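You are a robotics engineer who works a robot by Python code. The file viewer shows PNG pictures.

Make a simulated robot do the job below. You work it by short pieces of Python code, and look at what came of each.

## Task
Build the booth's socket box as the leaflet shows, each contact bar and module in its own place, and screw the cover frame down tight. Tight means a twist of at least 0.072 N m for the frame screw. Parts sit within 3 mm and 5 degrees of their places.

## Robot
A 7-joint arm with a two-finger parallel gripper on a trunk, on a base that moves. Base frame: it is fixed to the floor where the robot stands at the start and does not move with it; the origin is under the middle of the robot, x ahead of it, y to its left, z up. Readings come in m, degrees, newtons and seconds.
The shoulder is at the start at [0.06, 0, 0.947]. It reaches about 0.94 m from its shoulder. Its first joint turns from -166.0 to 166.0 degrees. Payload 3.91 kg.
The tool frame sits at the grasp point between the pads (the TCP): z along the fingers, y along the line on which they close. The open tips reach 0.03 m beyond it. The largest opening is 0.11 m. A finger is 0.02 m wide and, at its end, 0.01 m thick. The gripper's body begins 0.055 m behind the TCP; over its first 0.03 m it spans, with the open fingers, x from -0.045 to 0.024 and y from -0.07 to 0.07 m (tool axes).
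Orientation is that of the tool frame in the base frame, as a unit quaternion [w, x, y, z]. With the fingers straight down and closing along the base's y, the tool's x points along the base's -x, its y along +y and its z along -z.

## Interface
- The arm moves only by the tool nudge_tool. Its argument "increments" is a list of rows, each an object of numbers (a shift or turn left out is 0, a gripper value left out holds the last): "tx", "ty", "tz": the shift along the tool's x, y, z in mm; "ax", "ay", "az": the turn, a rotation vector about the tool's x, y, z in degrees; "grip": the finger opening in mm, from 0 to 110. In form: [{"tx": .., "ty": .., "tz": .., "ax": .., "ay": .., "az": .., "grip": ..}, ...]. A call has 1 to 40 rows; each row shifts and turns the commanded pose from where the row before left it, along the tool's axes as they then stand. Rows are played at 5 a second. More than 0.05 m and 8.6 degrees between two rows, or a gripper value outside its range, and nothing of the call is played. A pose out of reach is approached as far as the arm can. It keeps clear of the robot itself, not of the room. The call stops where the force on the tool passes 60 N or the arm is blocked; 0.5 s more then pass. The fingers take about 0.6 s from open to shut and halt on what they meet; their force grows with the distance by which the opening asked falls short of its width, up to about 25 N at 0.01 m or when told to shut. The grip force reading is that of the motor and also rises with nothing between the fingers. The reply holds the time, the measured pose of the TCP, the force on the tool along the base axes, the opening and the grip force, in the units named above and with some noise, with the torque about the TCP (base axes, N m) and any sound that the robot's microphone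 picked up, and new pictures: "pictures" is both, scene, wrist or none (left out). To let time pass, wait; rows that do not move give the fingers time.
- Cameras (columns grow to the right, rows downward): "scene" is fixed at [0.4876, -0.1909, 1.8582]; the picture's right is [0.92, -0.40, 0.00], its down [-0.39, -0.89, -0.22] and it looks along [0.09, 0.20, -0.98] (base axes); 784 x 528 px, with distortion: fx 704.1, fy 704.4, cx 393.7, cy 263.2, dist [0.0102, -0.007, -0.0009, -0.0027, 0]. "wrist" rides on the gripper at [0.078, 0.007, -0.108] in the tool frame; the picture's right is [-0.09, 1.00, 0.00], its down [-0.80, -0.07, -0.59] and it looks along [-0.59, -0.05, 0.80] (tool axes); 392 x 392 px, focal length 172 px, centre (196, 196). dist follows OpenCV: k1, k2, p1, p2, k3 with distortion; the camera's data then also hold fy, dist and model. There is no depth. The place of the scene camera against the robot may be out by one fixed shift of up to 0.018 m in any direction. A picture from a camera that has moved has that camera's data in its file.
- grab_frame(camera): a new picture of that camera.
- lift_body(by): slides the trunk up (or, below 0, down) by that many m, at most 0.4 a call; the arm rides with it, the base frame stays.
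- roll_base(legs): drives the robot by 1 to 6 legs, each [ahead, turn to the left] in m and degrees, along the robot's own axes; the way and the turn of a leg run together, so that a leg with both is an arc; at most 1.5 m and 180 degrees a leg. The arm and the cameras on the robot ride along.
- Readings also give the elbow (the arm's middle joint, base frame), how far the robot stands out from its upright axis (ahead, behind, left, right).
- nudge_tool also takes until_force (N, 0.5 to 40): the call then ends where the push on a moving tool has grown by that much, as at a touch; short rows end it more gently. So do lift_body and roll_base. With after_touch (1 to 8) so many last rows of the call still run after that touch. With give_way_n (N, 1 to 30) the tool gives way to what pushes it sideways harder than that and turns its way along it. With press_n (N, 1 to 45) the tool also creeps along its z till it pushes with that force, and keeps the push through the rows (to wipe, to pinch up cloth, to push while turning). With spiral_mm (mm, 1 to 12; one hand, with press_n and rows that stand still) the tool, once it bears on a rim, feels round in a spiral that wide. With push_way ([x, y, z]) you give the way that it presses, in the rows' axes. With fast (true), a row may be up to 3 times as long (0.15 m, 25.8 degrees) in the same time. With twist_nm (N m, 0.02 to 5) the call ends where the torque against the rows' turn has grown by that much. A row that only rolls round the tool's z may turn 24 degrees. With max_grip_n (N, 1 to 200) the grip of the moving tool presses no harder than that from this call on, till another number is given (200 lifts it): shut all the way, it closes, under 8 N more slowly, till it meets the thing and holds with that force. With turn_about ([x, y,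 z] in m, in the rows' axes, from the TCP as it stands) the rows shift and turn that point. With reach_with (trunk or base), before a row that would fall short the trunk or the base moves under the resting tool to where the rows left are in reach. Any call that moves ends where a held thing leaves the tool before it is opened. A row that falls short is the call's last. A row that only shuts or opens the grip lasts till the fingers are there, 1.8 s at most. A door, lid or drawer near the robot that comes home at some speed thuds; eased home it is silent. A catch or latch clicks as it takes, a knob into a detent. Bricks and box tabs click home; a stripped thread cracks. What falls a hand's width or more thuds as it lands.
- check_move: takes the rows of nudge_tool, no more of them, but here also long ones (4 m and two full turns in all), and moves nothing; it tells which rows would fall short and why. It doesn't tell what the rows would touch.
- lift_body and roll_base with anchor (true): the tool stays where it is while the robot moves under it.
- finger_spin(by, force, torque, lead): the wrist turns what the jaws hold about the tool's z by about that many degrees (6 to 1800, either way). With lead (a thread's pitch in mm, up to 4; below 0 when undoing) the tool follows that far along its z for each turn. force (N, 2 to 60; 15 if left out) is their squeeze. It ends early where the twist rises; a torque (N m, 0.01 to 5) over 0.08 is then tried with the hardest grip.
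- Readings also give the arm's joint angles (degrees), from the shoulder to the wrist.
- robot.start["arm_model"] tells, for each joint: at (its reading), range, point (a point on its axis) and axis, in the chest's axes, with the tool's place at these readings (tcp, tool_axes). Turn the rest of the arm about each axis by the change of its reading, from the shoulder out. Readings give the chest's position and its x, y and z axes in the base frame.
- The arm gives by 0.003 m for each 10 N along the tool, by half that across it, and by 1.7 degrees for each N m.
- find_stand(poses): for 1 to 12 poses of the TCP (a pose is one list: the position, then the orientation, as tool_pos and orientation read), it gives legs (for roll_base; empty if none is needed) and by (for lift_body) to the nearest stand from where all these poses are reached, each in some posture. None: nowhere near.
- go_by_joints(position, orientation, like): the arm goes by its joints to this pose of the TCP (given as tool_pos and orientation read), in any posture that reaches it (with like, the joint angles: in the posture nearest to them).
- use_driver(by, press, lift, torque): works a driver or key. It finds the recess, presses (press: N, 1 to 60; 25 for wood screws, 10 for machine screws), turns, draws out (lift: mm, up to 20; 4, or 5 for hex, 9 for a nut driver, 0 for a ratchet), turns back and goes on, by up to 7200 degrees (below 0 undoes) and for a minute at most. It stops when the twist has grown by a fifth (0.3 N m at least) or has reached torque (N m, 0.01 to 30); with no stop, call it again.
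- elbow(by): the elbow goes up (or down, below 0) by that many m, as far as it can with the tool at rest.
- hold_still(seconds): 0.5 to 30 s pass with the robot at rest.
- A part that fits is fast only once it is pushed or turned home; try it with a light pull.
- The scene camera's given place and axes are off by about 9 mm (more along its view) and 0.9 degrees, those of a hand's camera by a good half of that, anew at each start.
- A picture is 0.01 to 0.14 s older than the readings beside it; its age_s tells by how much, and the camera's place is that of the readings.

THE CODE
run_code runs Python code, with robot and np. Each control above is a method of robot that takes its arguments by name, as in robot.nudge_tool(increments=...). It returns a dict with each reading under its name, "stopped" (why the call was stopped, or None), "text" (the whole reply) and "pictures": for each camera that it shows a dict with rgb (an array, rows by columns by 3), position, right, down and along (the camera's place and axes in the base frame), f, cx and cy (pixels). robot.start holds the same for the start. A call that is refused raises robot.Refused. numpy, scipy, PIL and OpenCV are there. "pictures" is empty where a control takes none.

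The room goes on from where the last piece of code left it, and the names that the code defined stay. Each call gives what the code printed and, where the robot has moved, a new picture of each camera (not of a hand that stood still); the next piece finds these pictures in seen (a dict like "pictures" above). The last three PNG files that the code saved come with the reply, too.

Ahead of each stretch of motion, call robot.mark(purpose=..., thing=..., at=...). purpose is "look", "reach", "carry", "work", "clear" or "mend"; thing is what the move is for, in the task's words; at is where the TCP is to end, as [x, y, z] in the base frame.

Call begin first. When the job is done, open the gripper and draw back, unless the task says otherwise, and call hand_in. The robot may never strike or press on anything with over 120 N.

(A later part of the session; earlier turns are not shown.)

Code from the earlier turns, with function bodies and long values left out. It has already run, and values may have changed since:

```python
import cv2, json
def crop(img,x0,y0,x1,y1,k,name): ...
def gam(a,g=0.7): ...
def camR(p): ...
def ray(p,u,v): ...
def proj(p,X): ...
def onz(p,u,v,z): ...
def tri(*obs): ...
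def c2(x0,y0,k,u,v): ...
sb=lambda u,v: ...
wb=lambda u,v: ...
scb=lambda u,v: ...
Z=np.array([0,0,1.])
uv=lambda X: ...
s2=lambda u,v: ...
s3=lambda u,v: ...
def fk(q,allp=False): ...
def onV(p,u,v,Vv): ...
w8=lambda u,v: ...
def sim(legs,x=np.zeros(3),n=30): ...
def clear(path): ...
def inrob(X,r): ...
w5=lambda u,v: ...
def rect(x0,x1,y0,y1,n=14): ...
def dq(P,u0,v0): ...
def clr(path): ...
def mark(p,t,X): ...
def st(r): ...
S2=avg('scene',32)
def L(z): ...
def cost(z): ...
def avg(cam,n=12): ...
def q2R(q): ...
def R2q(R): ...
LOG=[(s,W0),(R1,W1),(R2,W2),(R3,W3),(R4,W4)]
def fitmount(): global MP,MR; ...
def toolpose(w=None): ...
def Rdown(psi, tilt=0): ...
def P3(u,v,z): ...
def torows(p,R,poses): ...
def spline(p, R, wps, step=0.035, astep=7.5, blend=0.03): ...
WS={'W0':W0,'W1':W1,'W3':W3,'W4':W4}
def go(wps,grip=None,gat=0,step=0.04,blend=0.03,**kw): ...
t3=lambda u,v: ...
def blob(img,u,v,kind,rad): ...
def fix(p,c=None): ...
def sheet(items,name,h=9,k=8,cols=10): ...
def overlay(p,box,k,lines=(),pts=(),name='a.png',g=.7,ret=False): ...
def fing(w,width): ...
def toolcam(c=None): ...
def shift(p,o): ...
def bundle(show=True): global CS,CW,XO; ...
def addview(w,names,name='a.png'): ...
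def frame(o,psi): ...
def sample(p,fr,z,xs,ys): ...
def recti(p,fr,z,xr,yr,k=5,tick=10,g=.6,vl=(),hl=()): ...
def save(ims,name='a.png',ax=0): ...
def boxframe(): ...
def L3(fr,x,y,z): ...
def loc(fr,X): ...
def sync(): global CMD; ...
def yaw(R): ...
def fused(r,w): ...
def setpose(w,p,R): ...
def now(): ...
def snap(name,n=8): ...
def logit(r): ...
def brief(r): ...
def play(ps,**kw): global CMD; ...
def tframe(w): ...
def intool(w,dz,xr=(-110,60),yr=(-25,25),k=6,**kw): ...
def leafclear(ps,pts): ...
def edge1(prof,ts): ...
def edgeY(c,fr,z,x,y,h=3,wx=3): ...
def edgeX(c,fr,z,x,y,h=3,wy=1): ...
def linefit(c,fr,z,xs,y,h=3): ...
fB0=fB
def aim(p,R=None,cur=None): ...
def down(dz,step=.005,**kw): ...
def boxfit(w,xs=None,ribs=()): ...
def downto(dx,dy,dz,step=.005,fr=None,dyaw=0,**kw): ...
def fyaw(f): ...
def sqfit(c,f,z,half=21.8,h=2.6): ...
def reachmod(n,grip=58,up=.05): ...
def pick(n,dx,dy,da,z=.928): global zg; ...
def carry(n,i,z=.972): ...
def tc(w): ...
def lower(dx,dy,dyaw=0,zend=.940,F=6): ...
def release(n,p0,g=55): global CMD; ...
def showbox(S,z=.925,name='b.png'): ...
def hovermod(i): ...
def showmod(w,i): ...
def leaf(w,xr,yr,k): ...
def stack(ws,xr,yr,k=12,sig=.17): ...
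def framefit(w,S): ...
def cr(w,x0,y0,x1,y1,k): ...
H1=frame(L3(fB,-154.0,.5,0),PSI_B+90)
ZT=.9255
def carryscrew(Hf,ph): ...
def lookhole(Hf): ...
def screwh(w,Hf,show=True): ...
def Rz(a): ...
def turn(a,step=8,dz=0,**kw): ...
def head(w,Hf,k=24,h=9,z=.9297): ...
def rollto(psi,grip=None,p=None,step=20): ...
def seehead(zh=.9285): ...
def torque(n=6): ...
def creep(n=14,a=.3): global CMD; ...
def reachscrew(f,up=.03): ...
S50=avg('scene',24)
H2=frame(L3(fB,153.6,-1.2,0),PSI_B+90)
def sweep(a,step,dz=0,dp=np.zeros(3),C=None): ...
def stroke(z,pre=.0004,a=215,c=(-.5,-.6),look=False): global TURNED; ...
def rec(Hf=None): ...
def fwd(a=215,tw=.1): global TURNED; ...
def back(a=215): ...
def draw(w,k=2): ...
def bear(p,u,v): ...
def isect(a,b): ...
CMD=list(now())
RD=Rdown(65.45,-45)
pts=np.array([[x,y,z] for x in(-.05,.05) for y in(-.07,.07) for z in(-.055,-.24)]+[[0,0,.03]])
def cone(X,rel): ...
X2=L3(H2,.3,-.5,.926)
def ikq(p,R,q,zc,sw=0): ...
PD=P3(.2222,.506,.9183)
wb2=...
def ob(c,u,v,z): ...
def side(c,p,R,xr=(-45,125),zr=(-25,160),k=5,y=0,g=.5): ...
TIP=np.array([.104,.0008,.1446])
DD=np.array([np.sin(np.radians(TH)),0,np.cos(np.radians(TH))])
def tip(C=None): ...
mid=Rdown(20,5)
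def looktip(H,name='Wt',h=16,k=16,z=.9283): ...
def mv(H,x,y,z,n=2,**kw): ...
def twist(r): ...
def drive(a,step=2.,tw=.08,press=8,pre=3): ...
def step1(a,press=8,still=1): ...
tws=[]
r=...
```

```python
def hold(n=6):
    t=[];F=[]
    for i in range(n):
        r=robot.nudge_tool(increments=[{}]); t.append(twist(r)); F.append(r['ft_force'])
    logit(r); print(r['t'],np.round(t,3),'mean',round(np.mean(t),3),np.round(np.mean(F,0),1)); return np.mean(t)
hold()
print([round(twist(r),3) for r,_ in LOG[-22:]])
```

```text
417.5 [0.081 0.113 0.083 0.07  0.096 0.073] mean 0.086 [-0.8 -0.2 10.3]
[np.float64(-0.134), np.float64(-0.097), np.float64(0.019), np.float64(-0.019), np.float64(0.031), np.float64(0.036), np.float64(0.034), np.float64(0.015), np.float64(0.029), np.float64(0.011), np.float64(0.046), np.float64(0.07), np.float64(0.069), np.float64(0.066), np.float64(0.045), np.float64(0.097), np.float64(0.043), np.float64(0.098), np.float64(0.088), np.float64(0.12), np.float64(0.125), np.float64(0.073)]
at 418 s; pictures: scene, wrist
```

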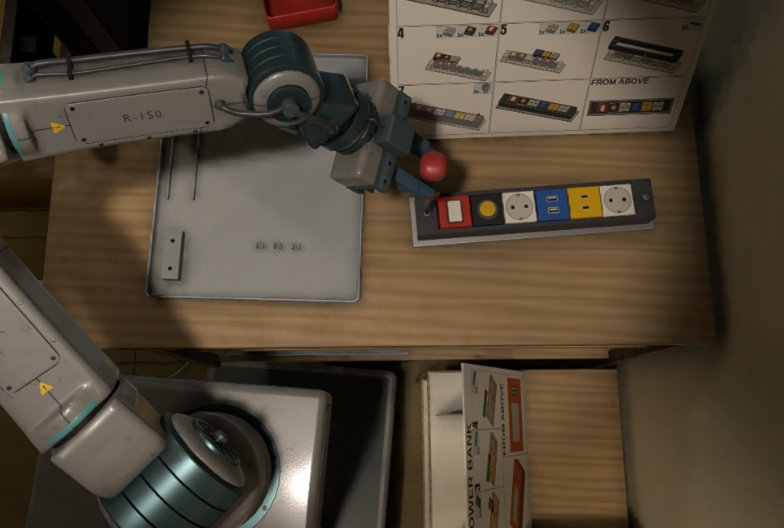

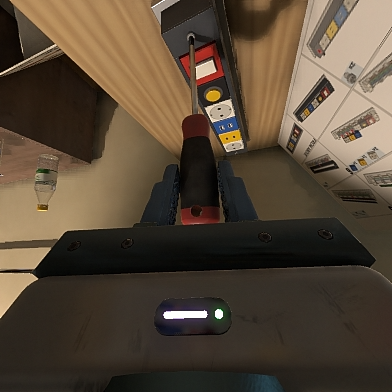

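```python
for i in range(4):
    r=step1(2.5,press=10); tws.append(twist(r))
    if np.mean(tws[-3:])>.135 or r['stopped']: break
hold(4)
```

```text
418.1 az -16.24 tipz 0.9247 F [-0.4, 0.1, 10.5] T [-0.13, -0.04, 0.15] twist 0.153 None []
418.9 az -18.77 tipz 0.9249 F [-0.8, -0.3, 8.3] T [-0.12, -0.08, 0.15] twist 0.162 None []
420.0 [0.139 0.161 0.122 0.129] mean 0.138 [-0.6 -0.1  7.6]
at 420 s; pictures: scene, wrist
```

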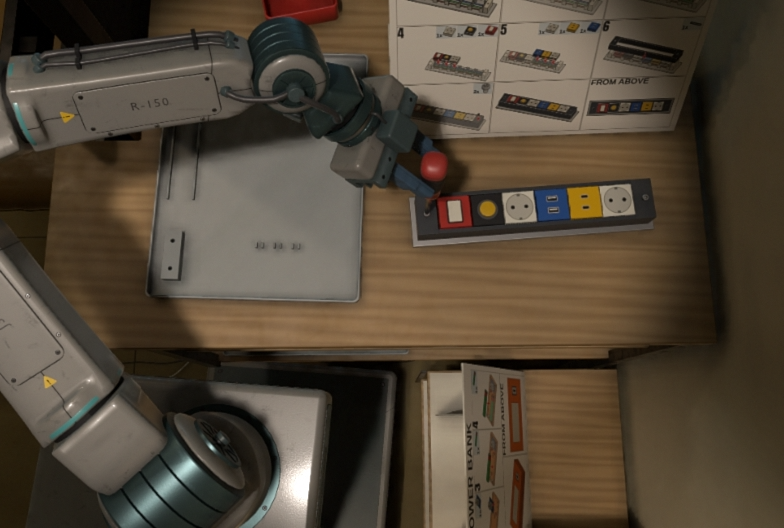

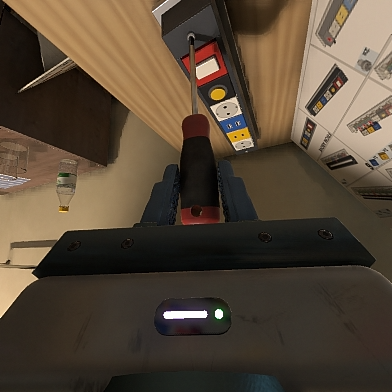

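```python
CMD=list(now())
c=cone(L3(H2,.3,.3,.936),5)
up=(CMD[0]+.022*Z,CMD[1])
wps=[(c[0]+.016*Z,c[1]),(c[0],c[1])]
p0=[[CMD[0]+h*Z,CMD[1],None] for h in (.003,.007,.013,.022)]
ps=p0+spline(*up,wps,step=.035,astep=6.5,blend=.03)
print(np.array([uv(tip(q)) for q in ps]))
t=robot.check_move(increments=torows(*CMD,ps+[cone(X2,a) for a in range(5,-56,-15)]))['text']; print(t)
if 'every row' in t:
    mark('carry','screwdriver',c[0]); r=play(ps); print(uv(np.array(r['elbow'])),twist(r))
    w,S=looktip(H2,'Wu0',h=12,k=21)
    save([recti(fix(WS[n]),H,.9283,(-8,8),(-6,10),k=21,tick=2,g=.6) for n,H in (('Wt0',H1),('Wt1',H1),('Wt2',H1),('Wu0',H2))],'b.png',1)
```

```text
[[0.5715 0.296  0.9278]
 [0.5715 0.296  0.9318]
 [0.5715 0.296  0.9378]
 [0.5715 0.296  0.9468]
 [0.5853 0.2971 0.947 ]
 [0.6129 0.2991 0.9475]
 [0.6474 0.3017 0.948 ]
 [0.6819 0.3042 0.9486]
 [0.7163 0.3068 0.9492]
 [0.7507 0.3094 0.9498]
 [0.785  0.3119 0.9504]
 [0.8194 0.3145 0.951 ]
 [0.853  0.317  0.9509]
 [0.8759 0.3187 0.9468]
 [0.8789 0.3189 0.936 ]]
every row is in reach
t 423.5 uvz [0.8636 0.3141 1.11  ] err [ 1.  -2.6 -3.3] [0.24 0.13 0.46] F [0.2, 0.1, -1.4] T [0.01, 0.0, -0.01] w 0.0329 25.7 q [  7.  49. -64.  90.  44.  29.   3.] chest 1.1247 []
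[0.3977 0.2387 1.359 ] -0.012342382941028853
tip by arm [ -2.13  -0.06 932.64] cam [   1.25  140.74 1141.61] lean [0.12 0.13]
at 424 s; pictures: scene, wrist, a.png, b.png
```

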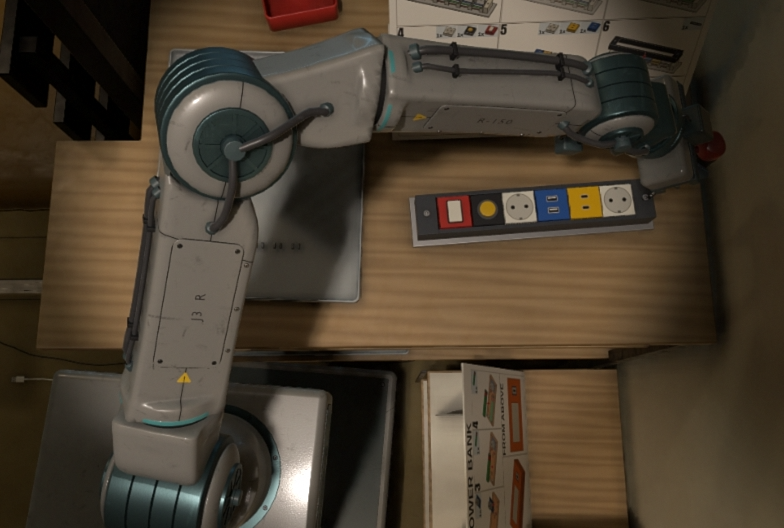

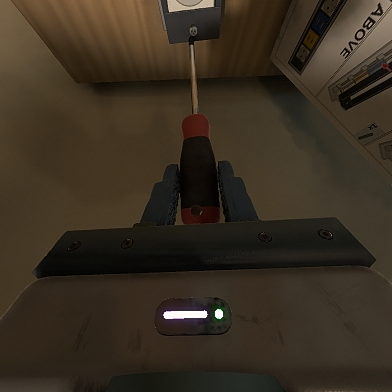

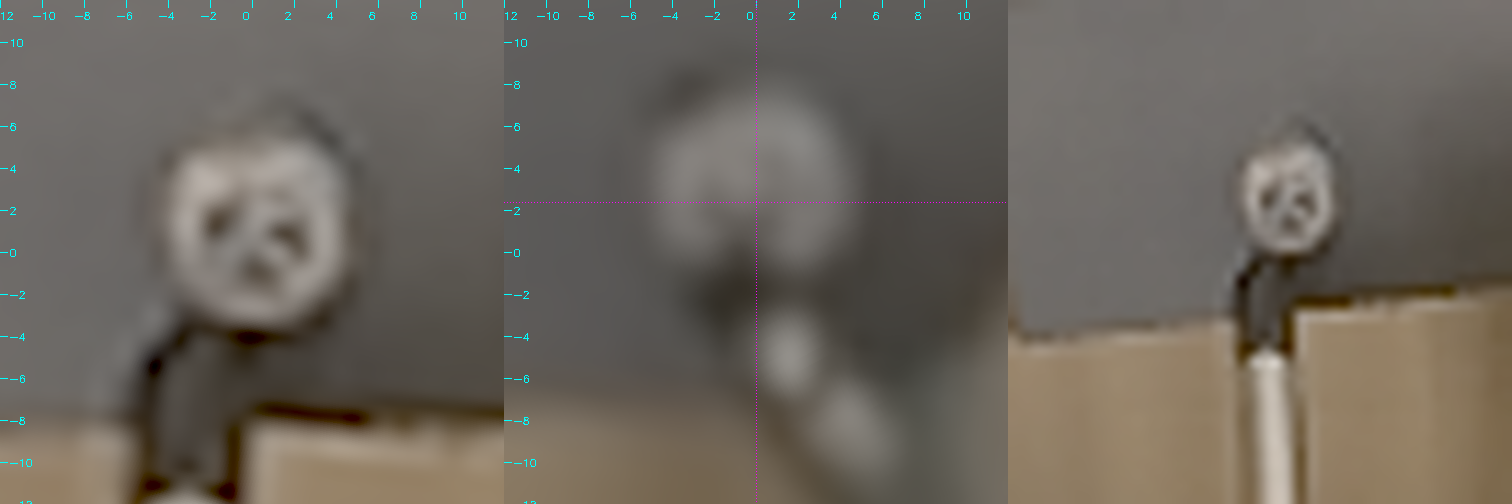

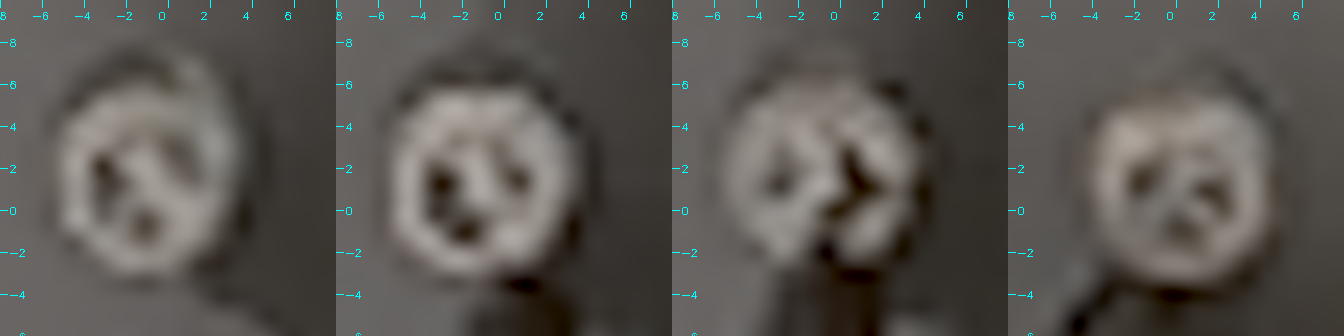

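```python
mark('work','frame screw',cone(X2,5)[0])
r=mv(H2,2.3,0,-1.5,2)
w,S=looktip(H2,'Wu1',h=12,k=21); print(twist(r))
```

```text
t 424.2 uvz [0.8637 0.3168 1.1081] err [ 1.2 -2.2 -3.8] [0.29 0.19 0.5 ] F [0.1, -0.5, -0.7] T [-0.01, 0.04, 0.0] w 0.0329 25.1 q [  7.  50. -64.  90.  44.  29.   4.] chest 1.1247 []
tip by arm [  0.51  -0.13 930.66] cam [   4.09  140.45 1139.77] lean [0.11 0.19]
0.007196019120156847
at 424 s; pictures: scene, wrist, a.png
```

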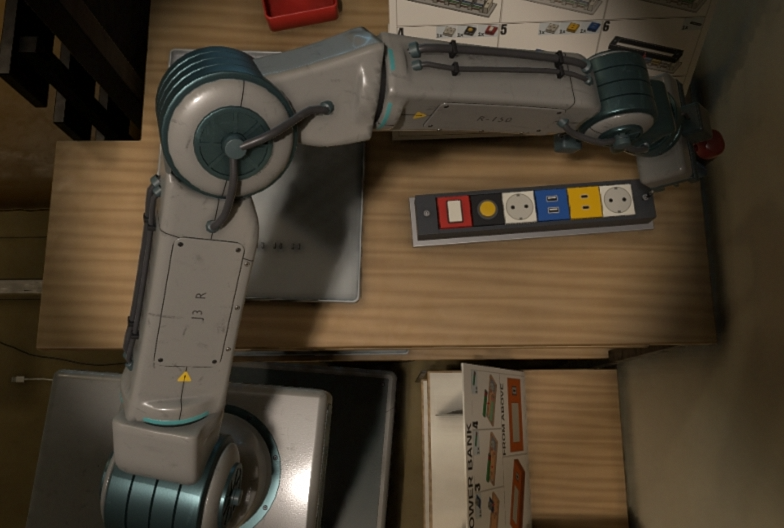

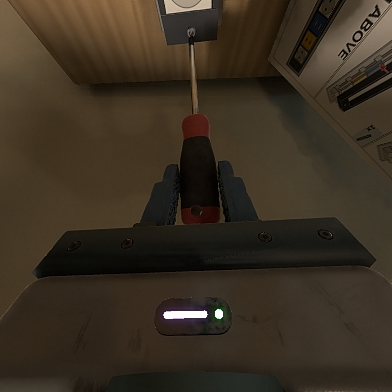

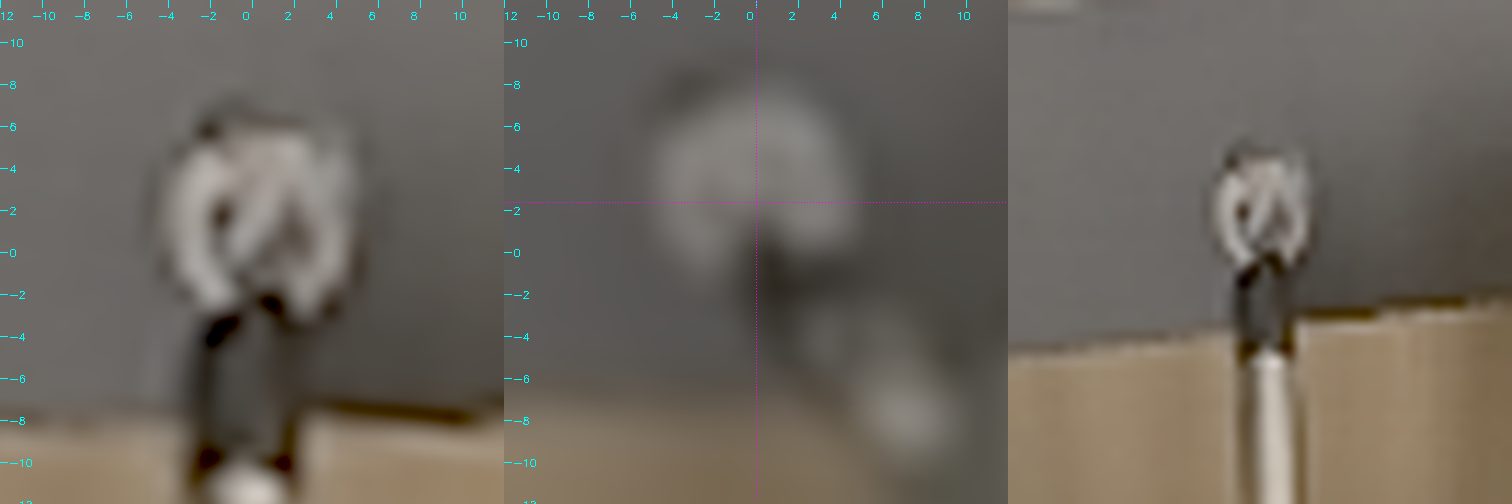

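```python
d=(H2[1]*.2+H2[2]*1.3)/1000
ps=[[CMD[0]+d-Z*.001*i,CMD[1],None] for i in range(10)]
r=play(ps,until_force=4)
w,S=looktip(H2,'Wu2',h=12,k=21); print(twist(r))
```

```text
t 426.4 uvz [0.8607 0.3174 1.1031] err [0. 0. 0.] [0. 0. 0.] F [0.4, -0.5, 1.0] T [-0.09, -0.08, 0.0] w 0.0329 25.1 q [  6.  50. -64.  91.  45.  28.   4.] chest 1.1247 ["stopped in row 8: the force on the tool changed by as much as was asked; the commanded pose now lies on the row's line, as far along as the tool got"]
tip by arm [  1.59   0.94 925.83] cam [   4.73  143.75 1133.43] lean [ 0.19 -0.42]
0.006903700202890086
at 426 s; pictures: scene, wrist, a.png
```

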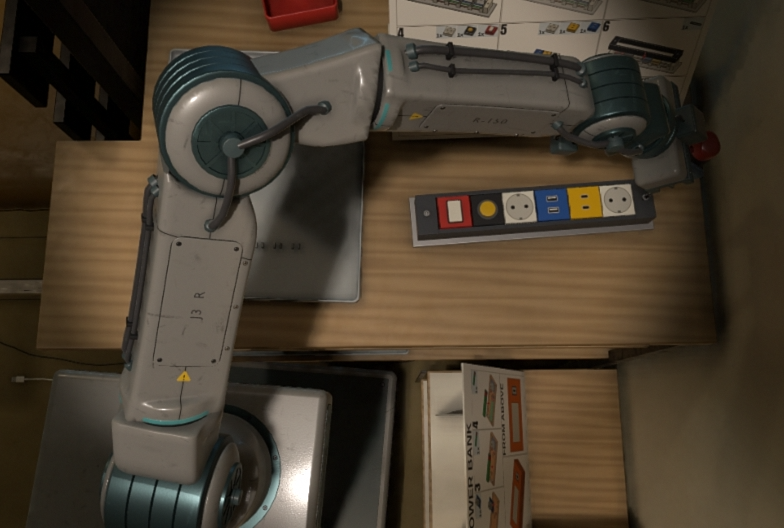

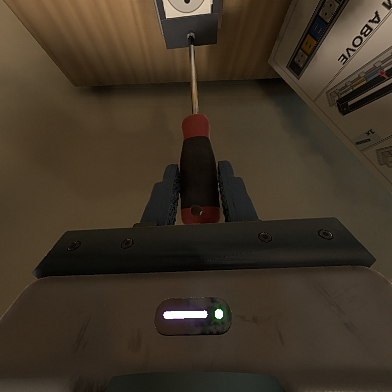

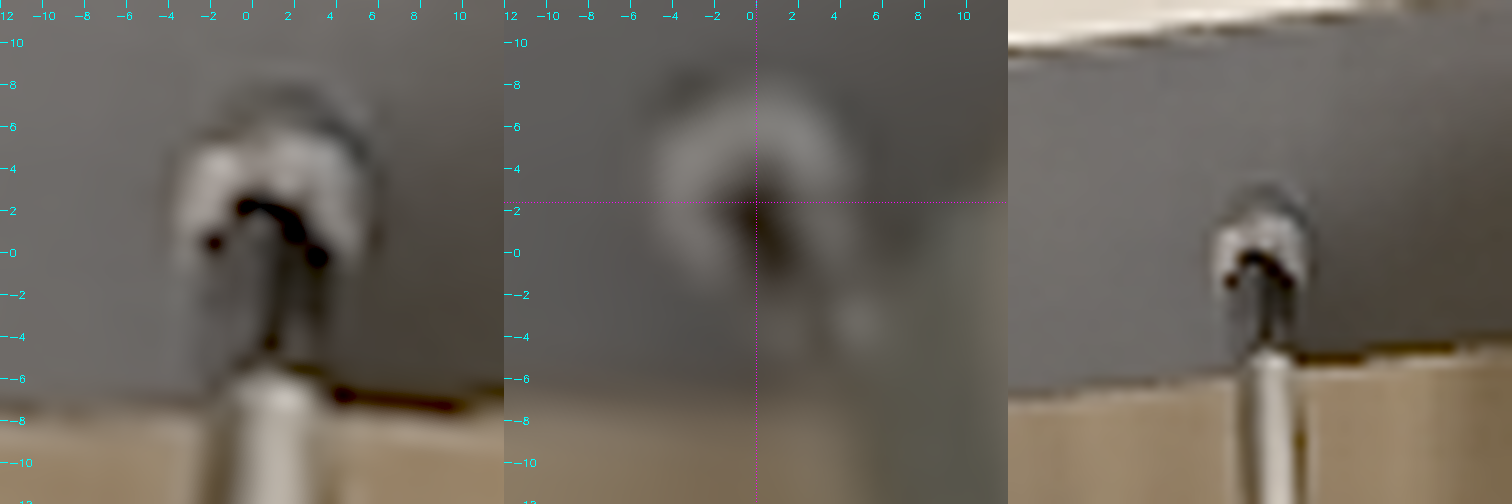

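```python
r=drive(55,step=2.,tw=.08,press=9)
w,S=looktip(H2,'Wu3',h=12,k=21)
```

```text
t 431.4 uvz [0.8622 0.3274 1.1016] err [0. 0. 0.] [0. 0. 0.] F [-0.7, -0.1, 0.6] T [-0.01, 0.04, 0.0] w 0.0328 25.2 q [  6.  70. -81.  72.  38.  58.  49.] chest 1.1245 ['stopped in row 22: the torque grew by the amount asked; the commanded pose is now the measured one']
azimuth -30.4 twist 0.009
tip by arm [  2.78   0.98 924.28] cam [  84.28  117.   1132.6 ] lean [ 0.41 -0.45]
at 431 s; pictures: scene, wrist, a.png
```

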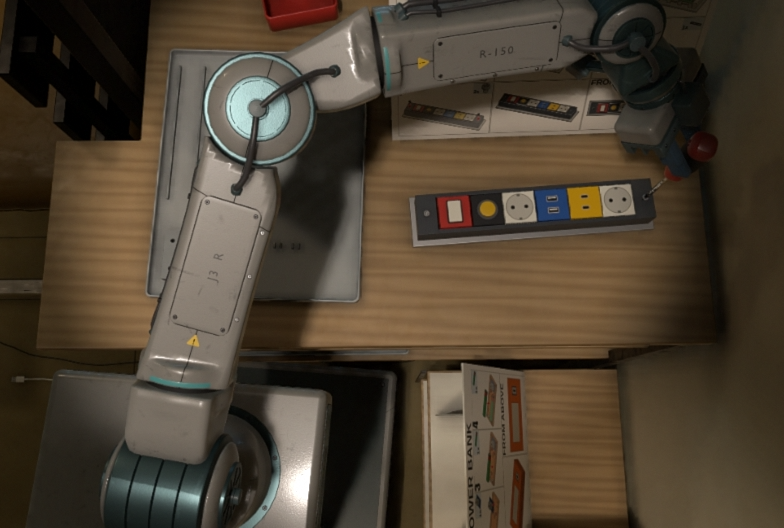

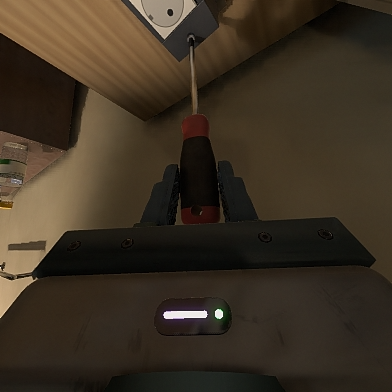

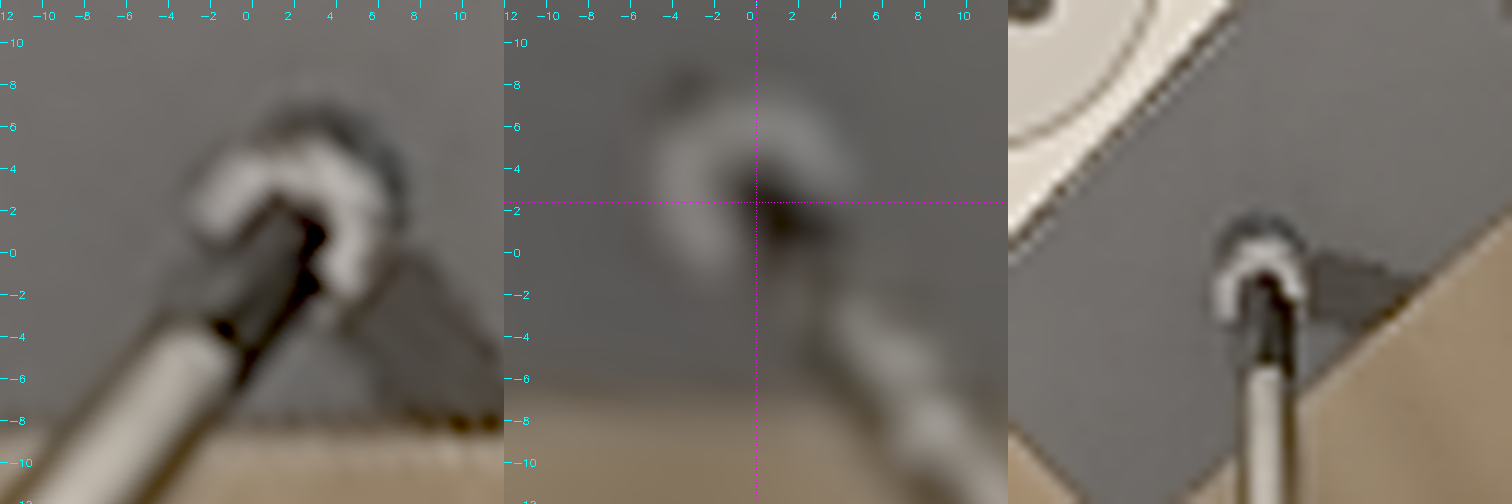

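```python
r=step1(0,press=10,still=3); tws=[]
for i in range(8):
    r=step1(2.5,press=10); tws.append(twist(r))
    if np.mean(tws[-2:])>.125 or r['stopped']: break
hold(4); print(uv(np.array(r['elbow'])),r['joint angles'])
w,S=looktip(H2,'Wu4',h=12,k=21)
```

```text
432.2 az -30.5 tipz 0.9246 F [-1.5, 0.2, 10.6] T [-0.01, 0.08, 0.01] twist 0.025 None []
432.9 az -32.92 tipz 0.9246 F [-1.0, 0.8, 7.9] T [0.03, 0.04, 0.05] twist 0.054 None []
433.8 az -35.45 tipz 0.9243 F [-0.3, -0.3, 7.1] T [-0.06, -0.02, 0.04] twist 0.047 None []
434.6 az -38.25 tipz 0.9248 F [-0.5, 0.6, 10.5] T [-0.13, 0.03, 0.08] twist 0.08 None []
435.3 az -40.59 tipz 0.9247 F [-0.9, 0.3, 7.8] T [-0.1, 0.05, 0.13] twist 0.139 None []
436.1 az -43.23 tipz 0.9246 F [-0.3, 0.4, 7.5] T [-0.08, -0.04, 0.1] twist 0.1 None []
436.6 az -45.58 tipz 0.9247 F [0.1, 0.1, 10.0] T [-0.11, -0.14, 0.17] twist 0.167 None []
437.8 [0.102 0.154 0.117 0.063] mean 0.109 [-0.1  0.9 10. ]
[0.4403 0.2935 1.226 ] [11.0, 73.8, -83.4, 59.2, 36.0, 72.5, 65.9]
tip by arm [  3.48  -0.07 924.62] cam [ 111.79   93.64 1131.95] lean [ 0.35 -1.22]
at 438 s; pictures: scene, wrist, a.png
```

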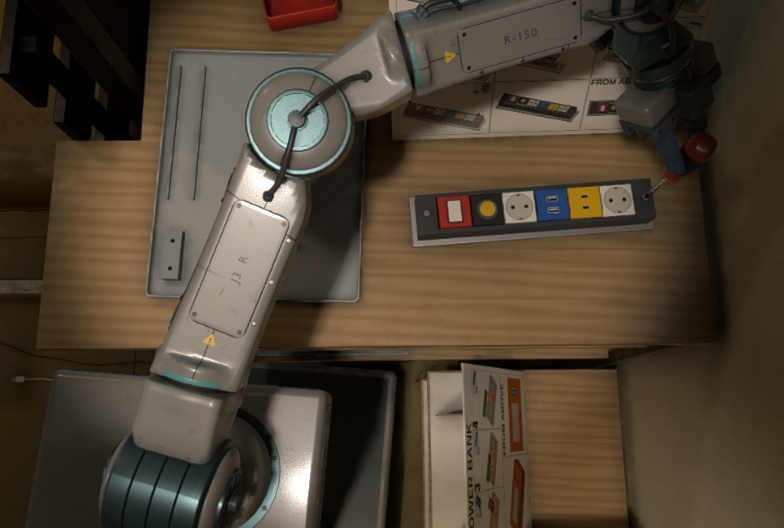

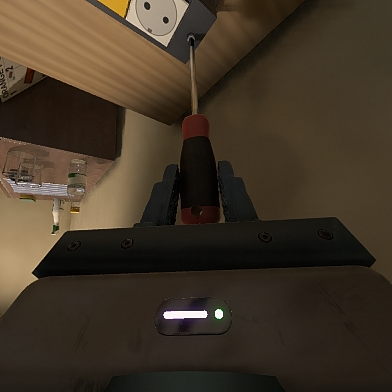

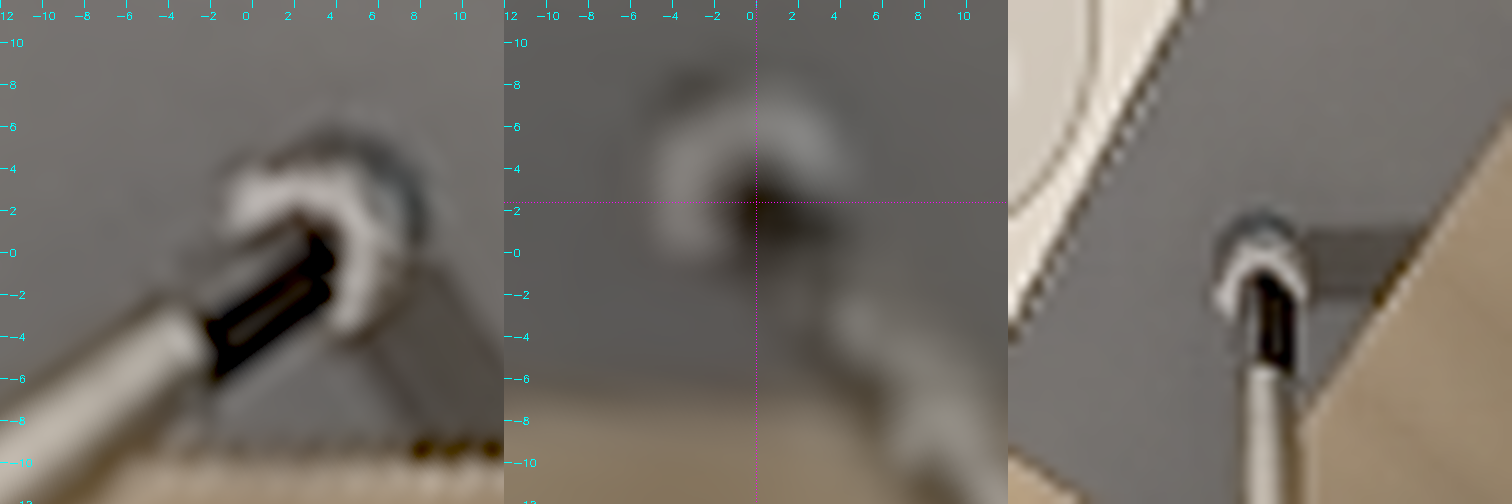

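```python
CMD=list(now()); CMD[0]=CMD[0]+P3(.0005,-.001,-.003)   # the command lies a little deeper while pressing
up=(CMD[0]+.028*Z,CMD[1])
p0=[[CMD[0]+h*Z,CMD[1],None] for h in (.003,.008,.016,.028)]
c=cone(P3(.68,.305,.97),-10)
wps=[(c[0],c[1]),(P3(.47,.31,.985)-mid@TIP,mid),(P3(.30,.495,.99),Rdown(65.45,-44))]
ps=p0+spline(*up,wps,step=.04,astep=7,blend=.05)
print(len(ps),min(tip(q)[2] for q in ps[4:]),leafclear(ps,pts))
t=robot.check_move(increments=torows(*CMD,ps+[[PD+.03*Z,RD,None],[PD,RD,None]]))['text']; print(t)
if 'every row' in t:
    mark('carry','screwdriver',PD); r=play(ps); print(uv(np.array(r['elbow'])))
    w=snap('Wv0')
    save([cv2.resize(gam(x['rgb'][0:240,130:270],.45).astype(np.uint8),None,fx=4,fy=4,interpolation=cv2.INTER_CUBIC) for x in (wb2,w)],'a.png',1)
```

```text
30 0.9511748494584027 0.06004250241530405
every row is in reach
t 444.3 uvz [0.3029 0.4979 0.9986] err [2.9 2.9 8.6] [-0.94 -0.33 -0.04] F [-0.1, 0.6, -0.7] T [0.02, -0.01, 0.04] w 0.0328 24.7 q [-18.  67. -35.  52.  26. 112. -14.] chest 1.1244 []
[0.243  0.3067 1.2424]
at 444 s; pictures: scene, wrist, a.png
```

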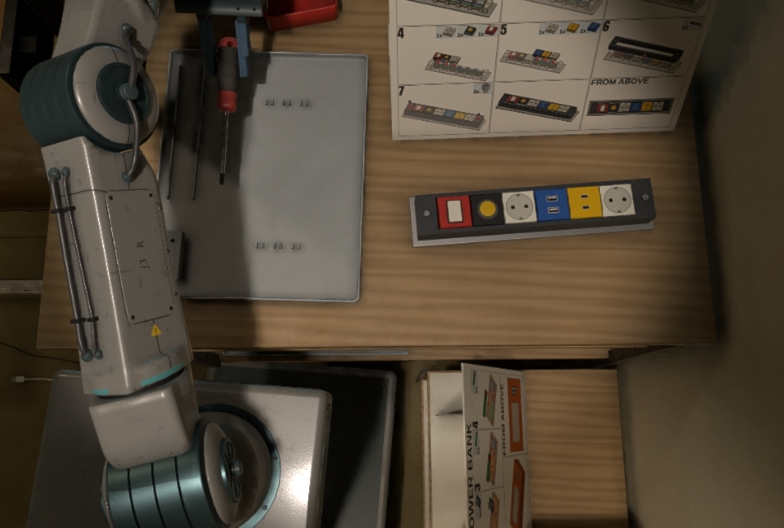

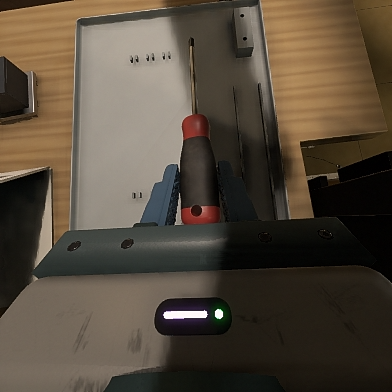

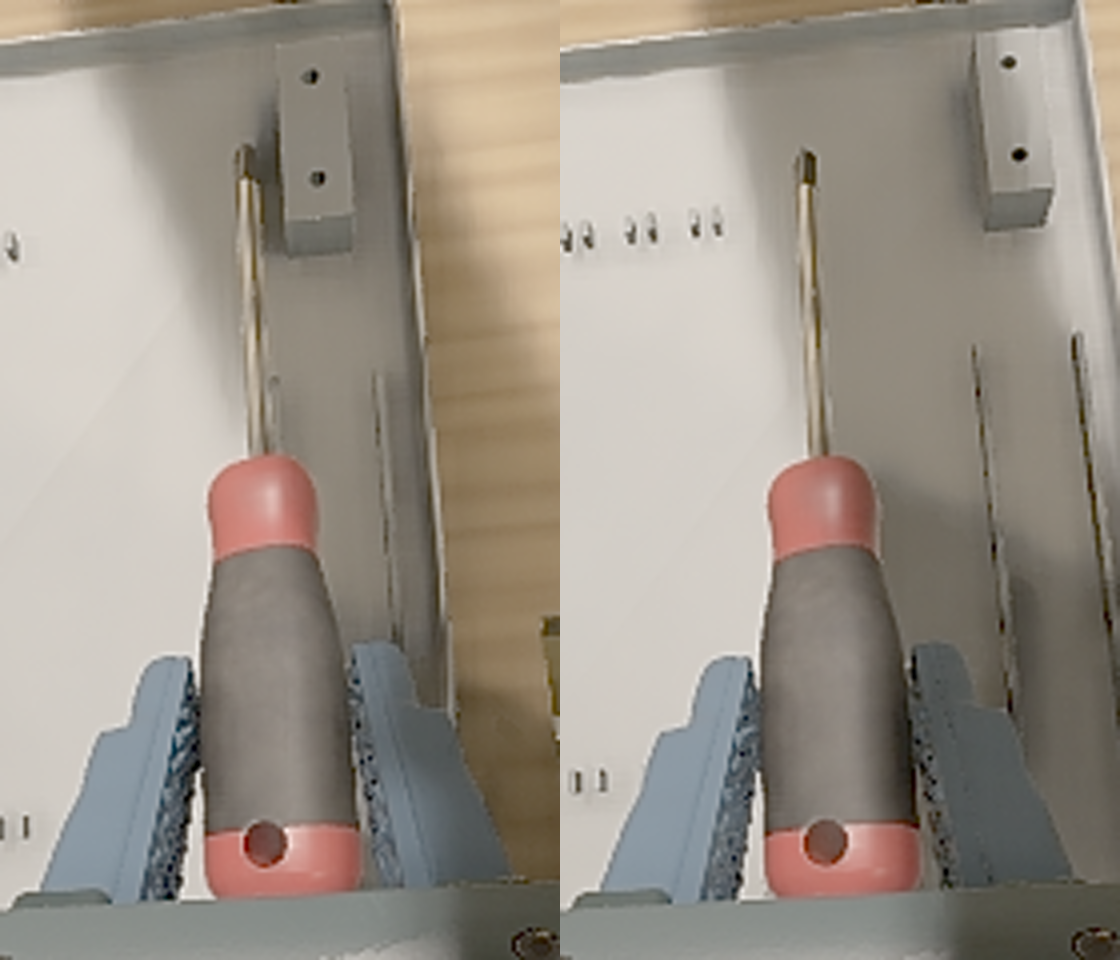

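```python
CMD=list(now()); RD2=Rdown(65.45,-45.4); PD=P3(.2222,.5058,.9183)
mark('carry','screwdriver',PD)
r=go([(PD+.036*Z,RD2),(PD+.014*Z,RD2)],step=.03,blend=.025)
pa,Ra=aim(PD-.0015*Z,RD2)
ps=[[np.r_[pa[:2],CMD[0][2]+(pa[2]-CMD[0][2])*f],Ra,None] for f in (.2,.45,.65,.8,.9,1)]
r=play(ps,until_force=3)
w=snap('Wv1')
save([cv2.resize(gam(x['rgb'][0:240,130:270],.45).astype(np.uint8),None,fx=4,fy=4,interpolation=cv2.INTER_CUBIC) for x in (WS['W98'],w)],'a.png',1)
```

```text
t 446.0 uvz [0.2196 0.5068 0.9321] err [-2.6  1.  -0.2] [ 0.15  0.24 -0.09] F [0.3, 0.0, -1.5] T [0.05, -0.02, 0.02] w 0.0328 25.1 q [-22.  77. -33.  42.  31. 113.  -4.] chest 1.1253 []
t 447.7 uvz [0.2219 0.5058 0.9194] err [0. 0. 0.] [0. 0. 0.] F [-0.2, 0.5, 1.0] T [-0.01, 0.0, -0.02] w 0.0328 25.1 q [-22.  78. -32.  42.  31. 112.  -4.] chest 1.1253 ["stopped in row 6: the force on the tool changed by as much as was asked; the commanded pose now lies on the row's line, as far along as the tool got"]
at 448 s; pictures: scene, wrist, a.png
```

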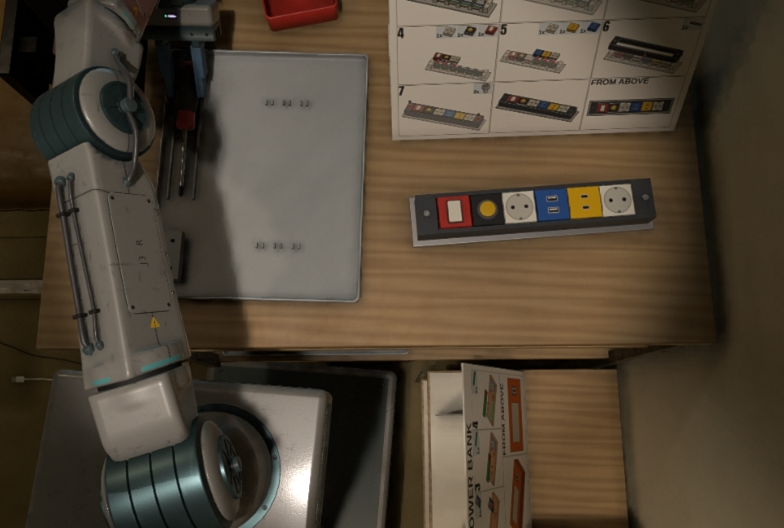

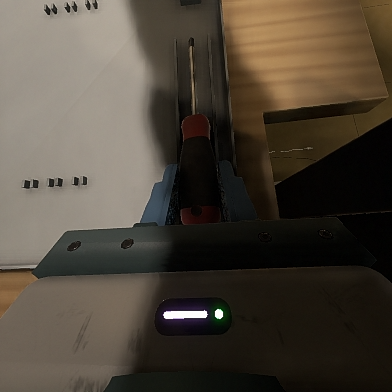

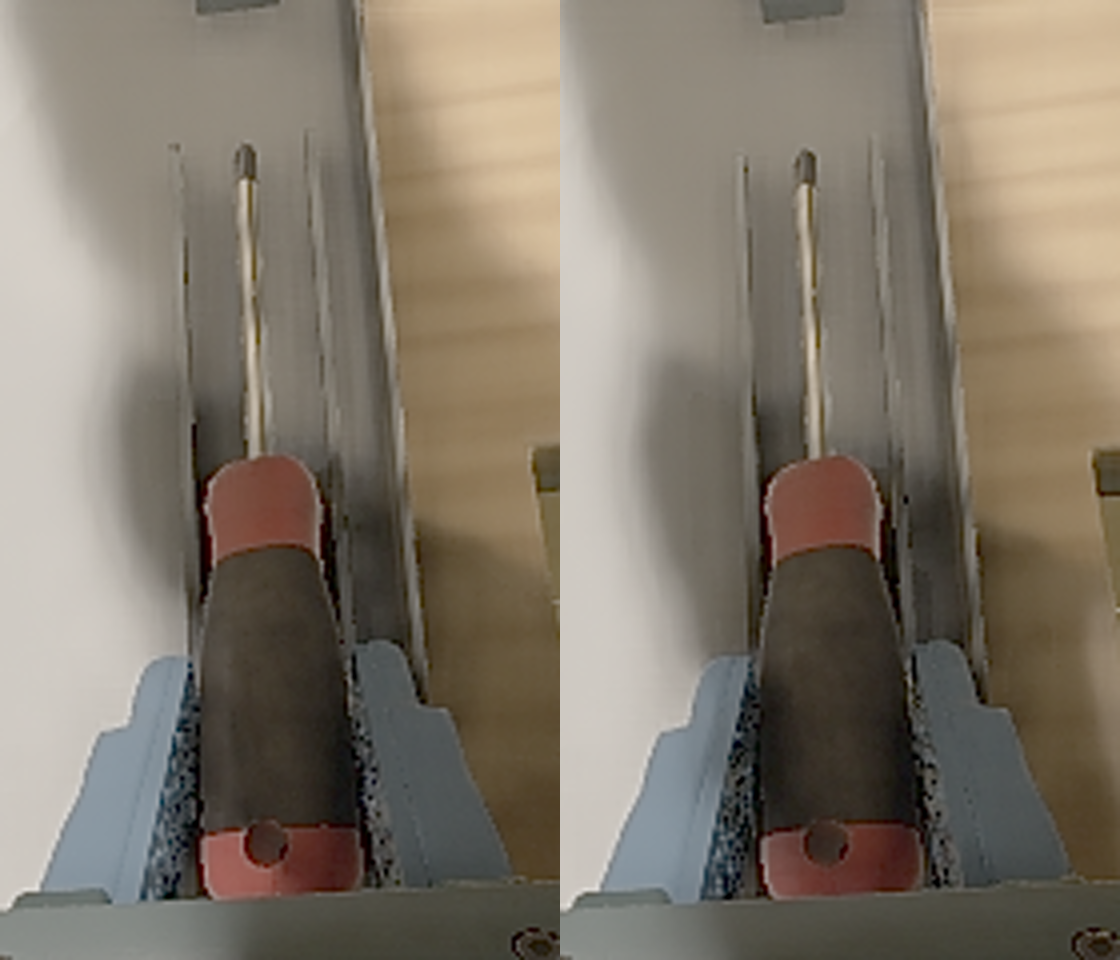

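```python
end=P3(.34,.42,1.08)
mark('clear','screwdriver',end)
ps=[[CMD[0],CMD[1],39]]+spline(*CMD,[(CMD[0]+.045*Z,CMD[1]),(end,Rdown(66,-20))],step=.035,blend=.025)
ps[5][2]=80
r=play(ps)
S70=avg('scene',16); w=snap('Wend')
save([recti(fix(s),fB0,ZT,(-185,185),(-45,45),k=4,tick=20,g=.6) for s in (S50,S70)],'a.png')
save([np.concatenate([gam(np.asarray(s['rgb'],np.float32),.7).astype(np.uint8) for s in (S2,S70)],0)],'b.png')
save([cv2.resize(gam(w['rgb'],.6).astype(np.uint8),None,fx=2.5,fy=2.5,interpolation=cv2.INTER_CUBIC)],'w.png')
print([l for r_,_ in LOG[-60:] for l in r_['text'].split('\n') if any(k in l.lower() for k in ('sound','crack','thud','click','hear'))])
```

```text
t 450.4 uvz [0.3401 0.4194 1.0784] err [ 0.1 -0.6 -1.6] [-0.31 -0.52 -0.06] F [-0.5, 0.3, -0.2] T [-0.02, 0.01, -0.01] w 0.0796 0.1 q [-31.  37. -44.  93.  21.  79. -22.] chest 1.1254 []
[]
at 450 s; pictures: scene, wrist, a.png, b.png, w.png
```

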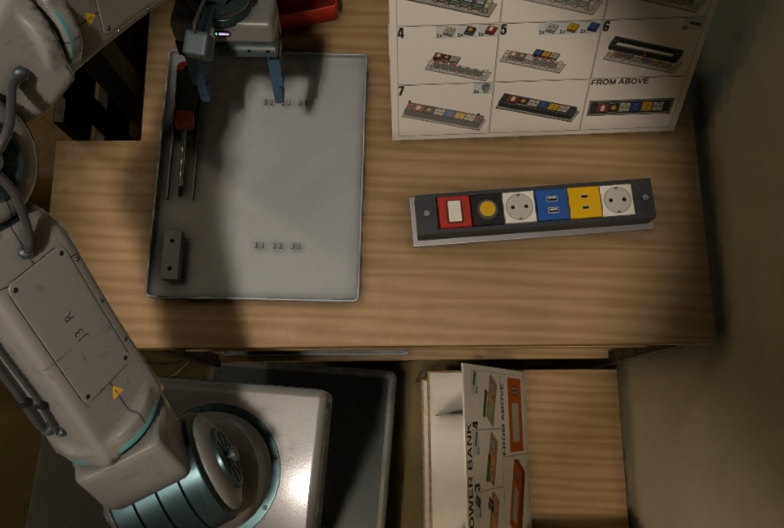

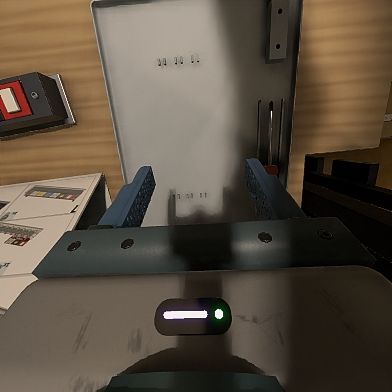

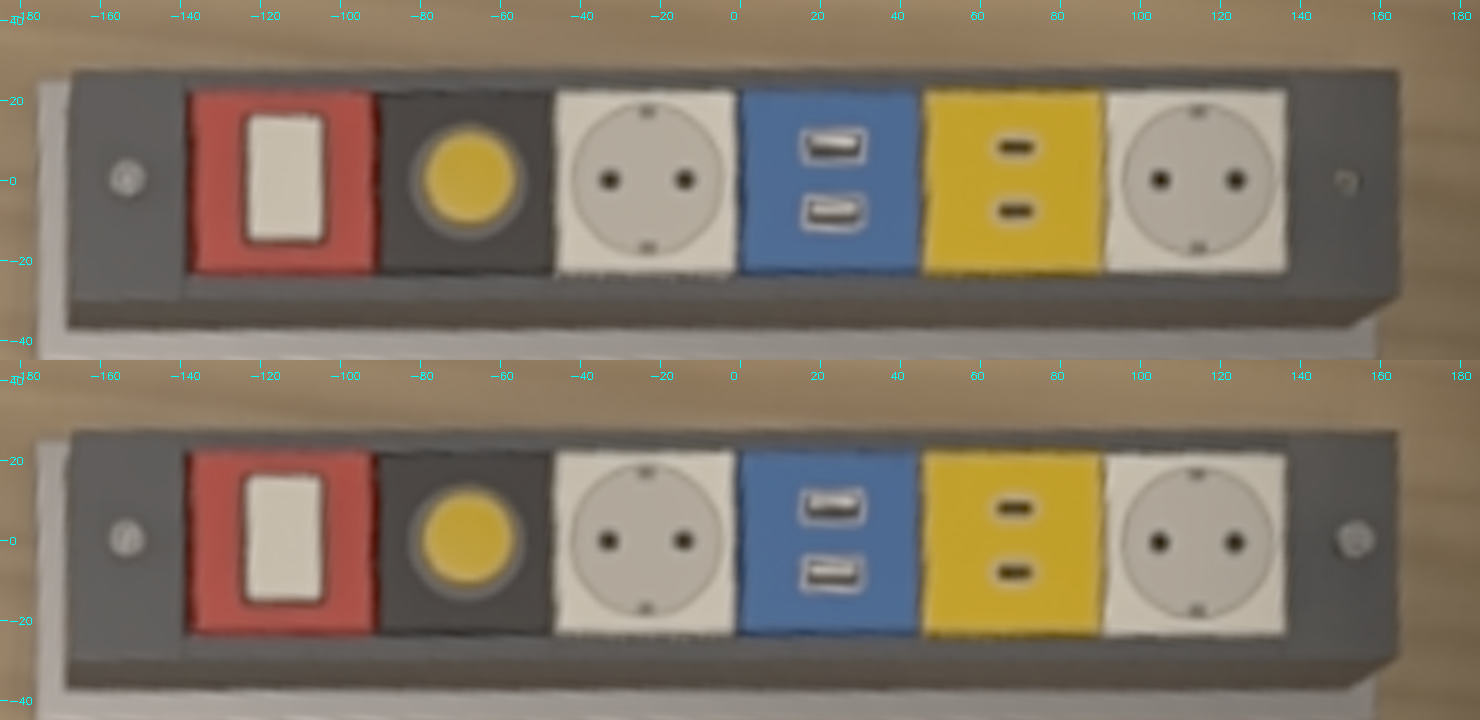

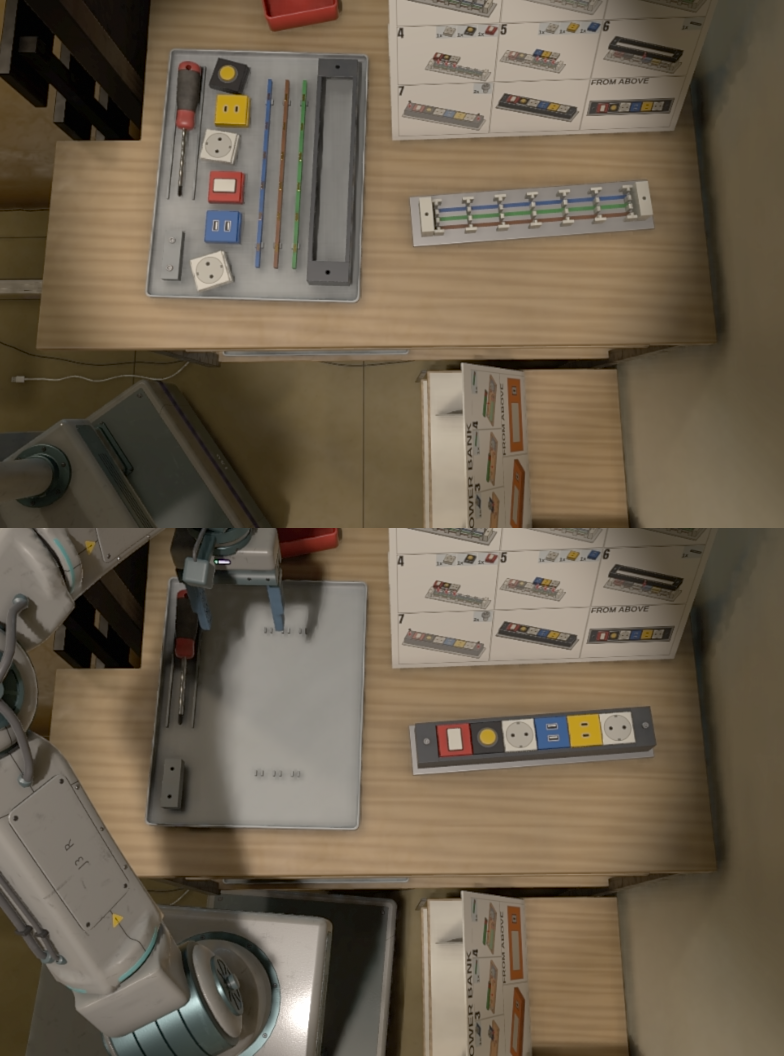

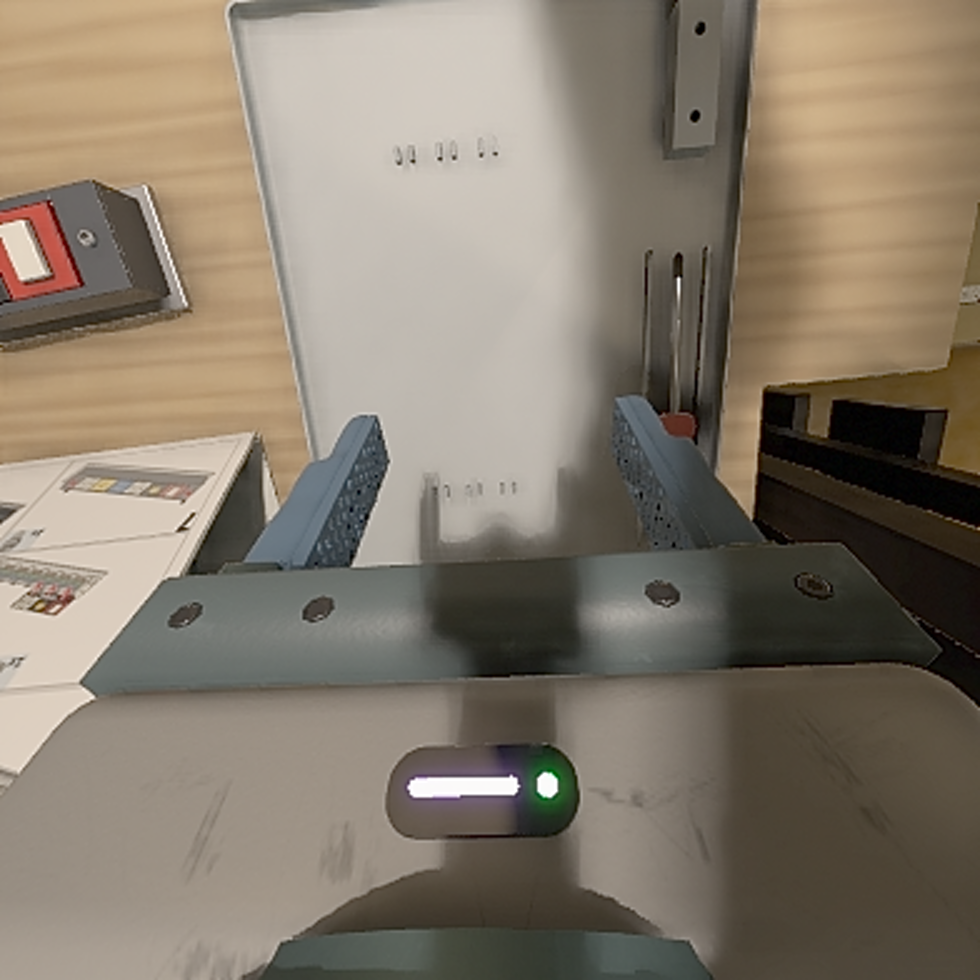

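Request:
hand_in()

```text
Handed in.
```

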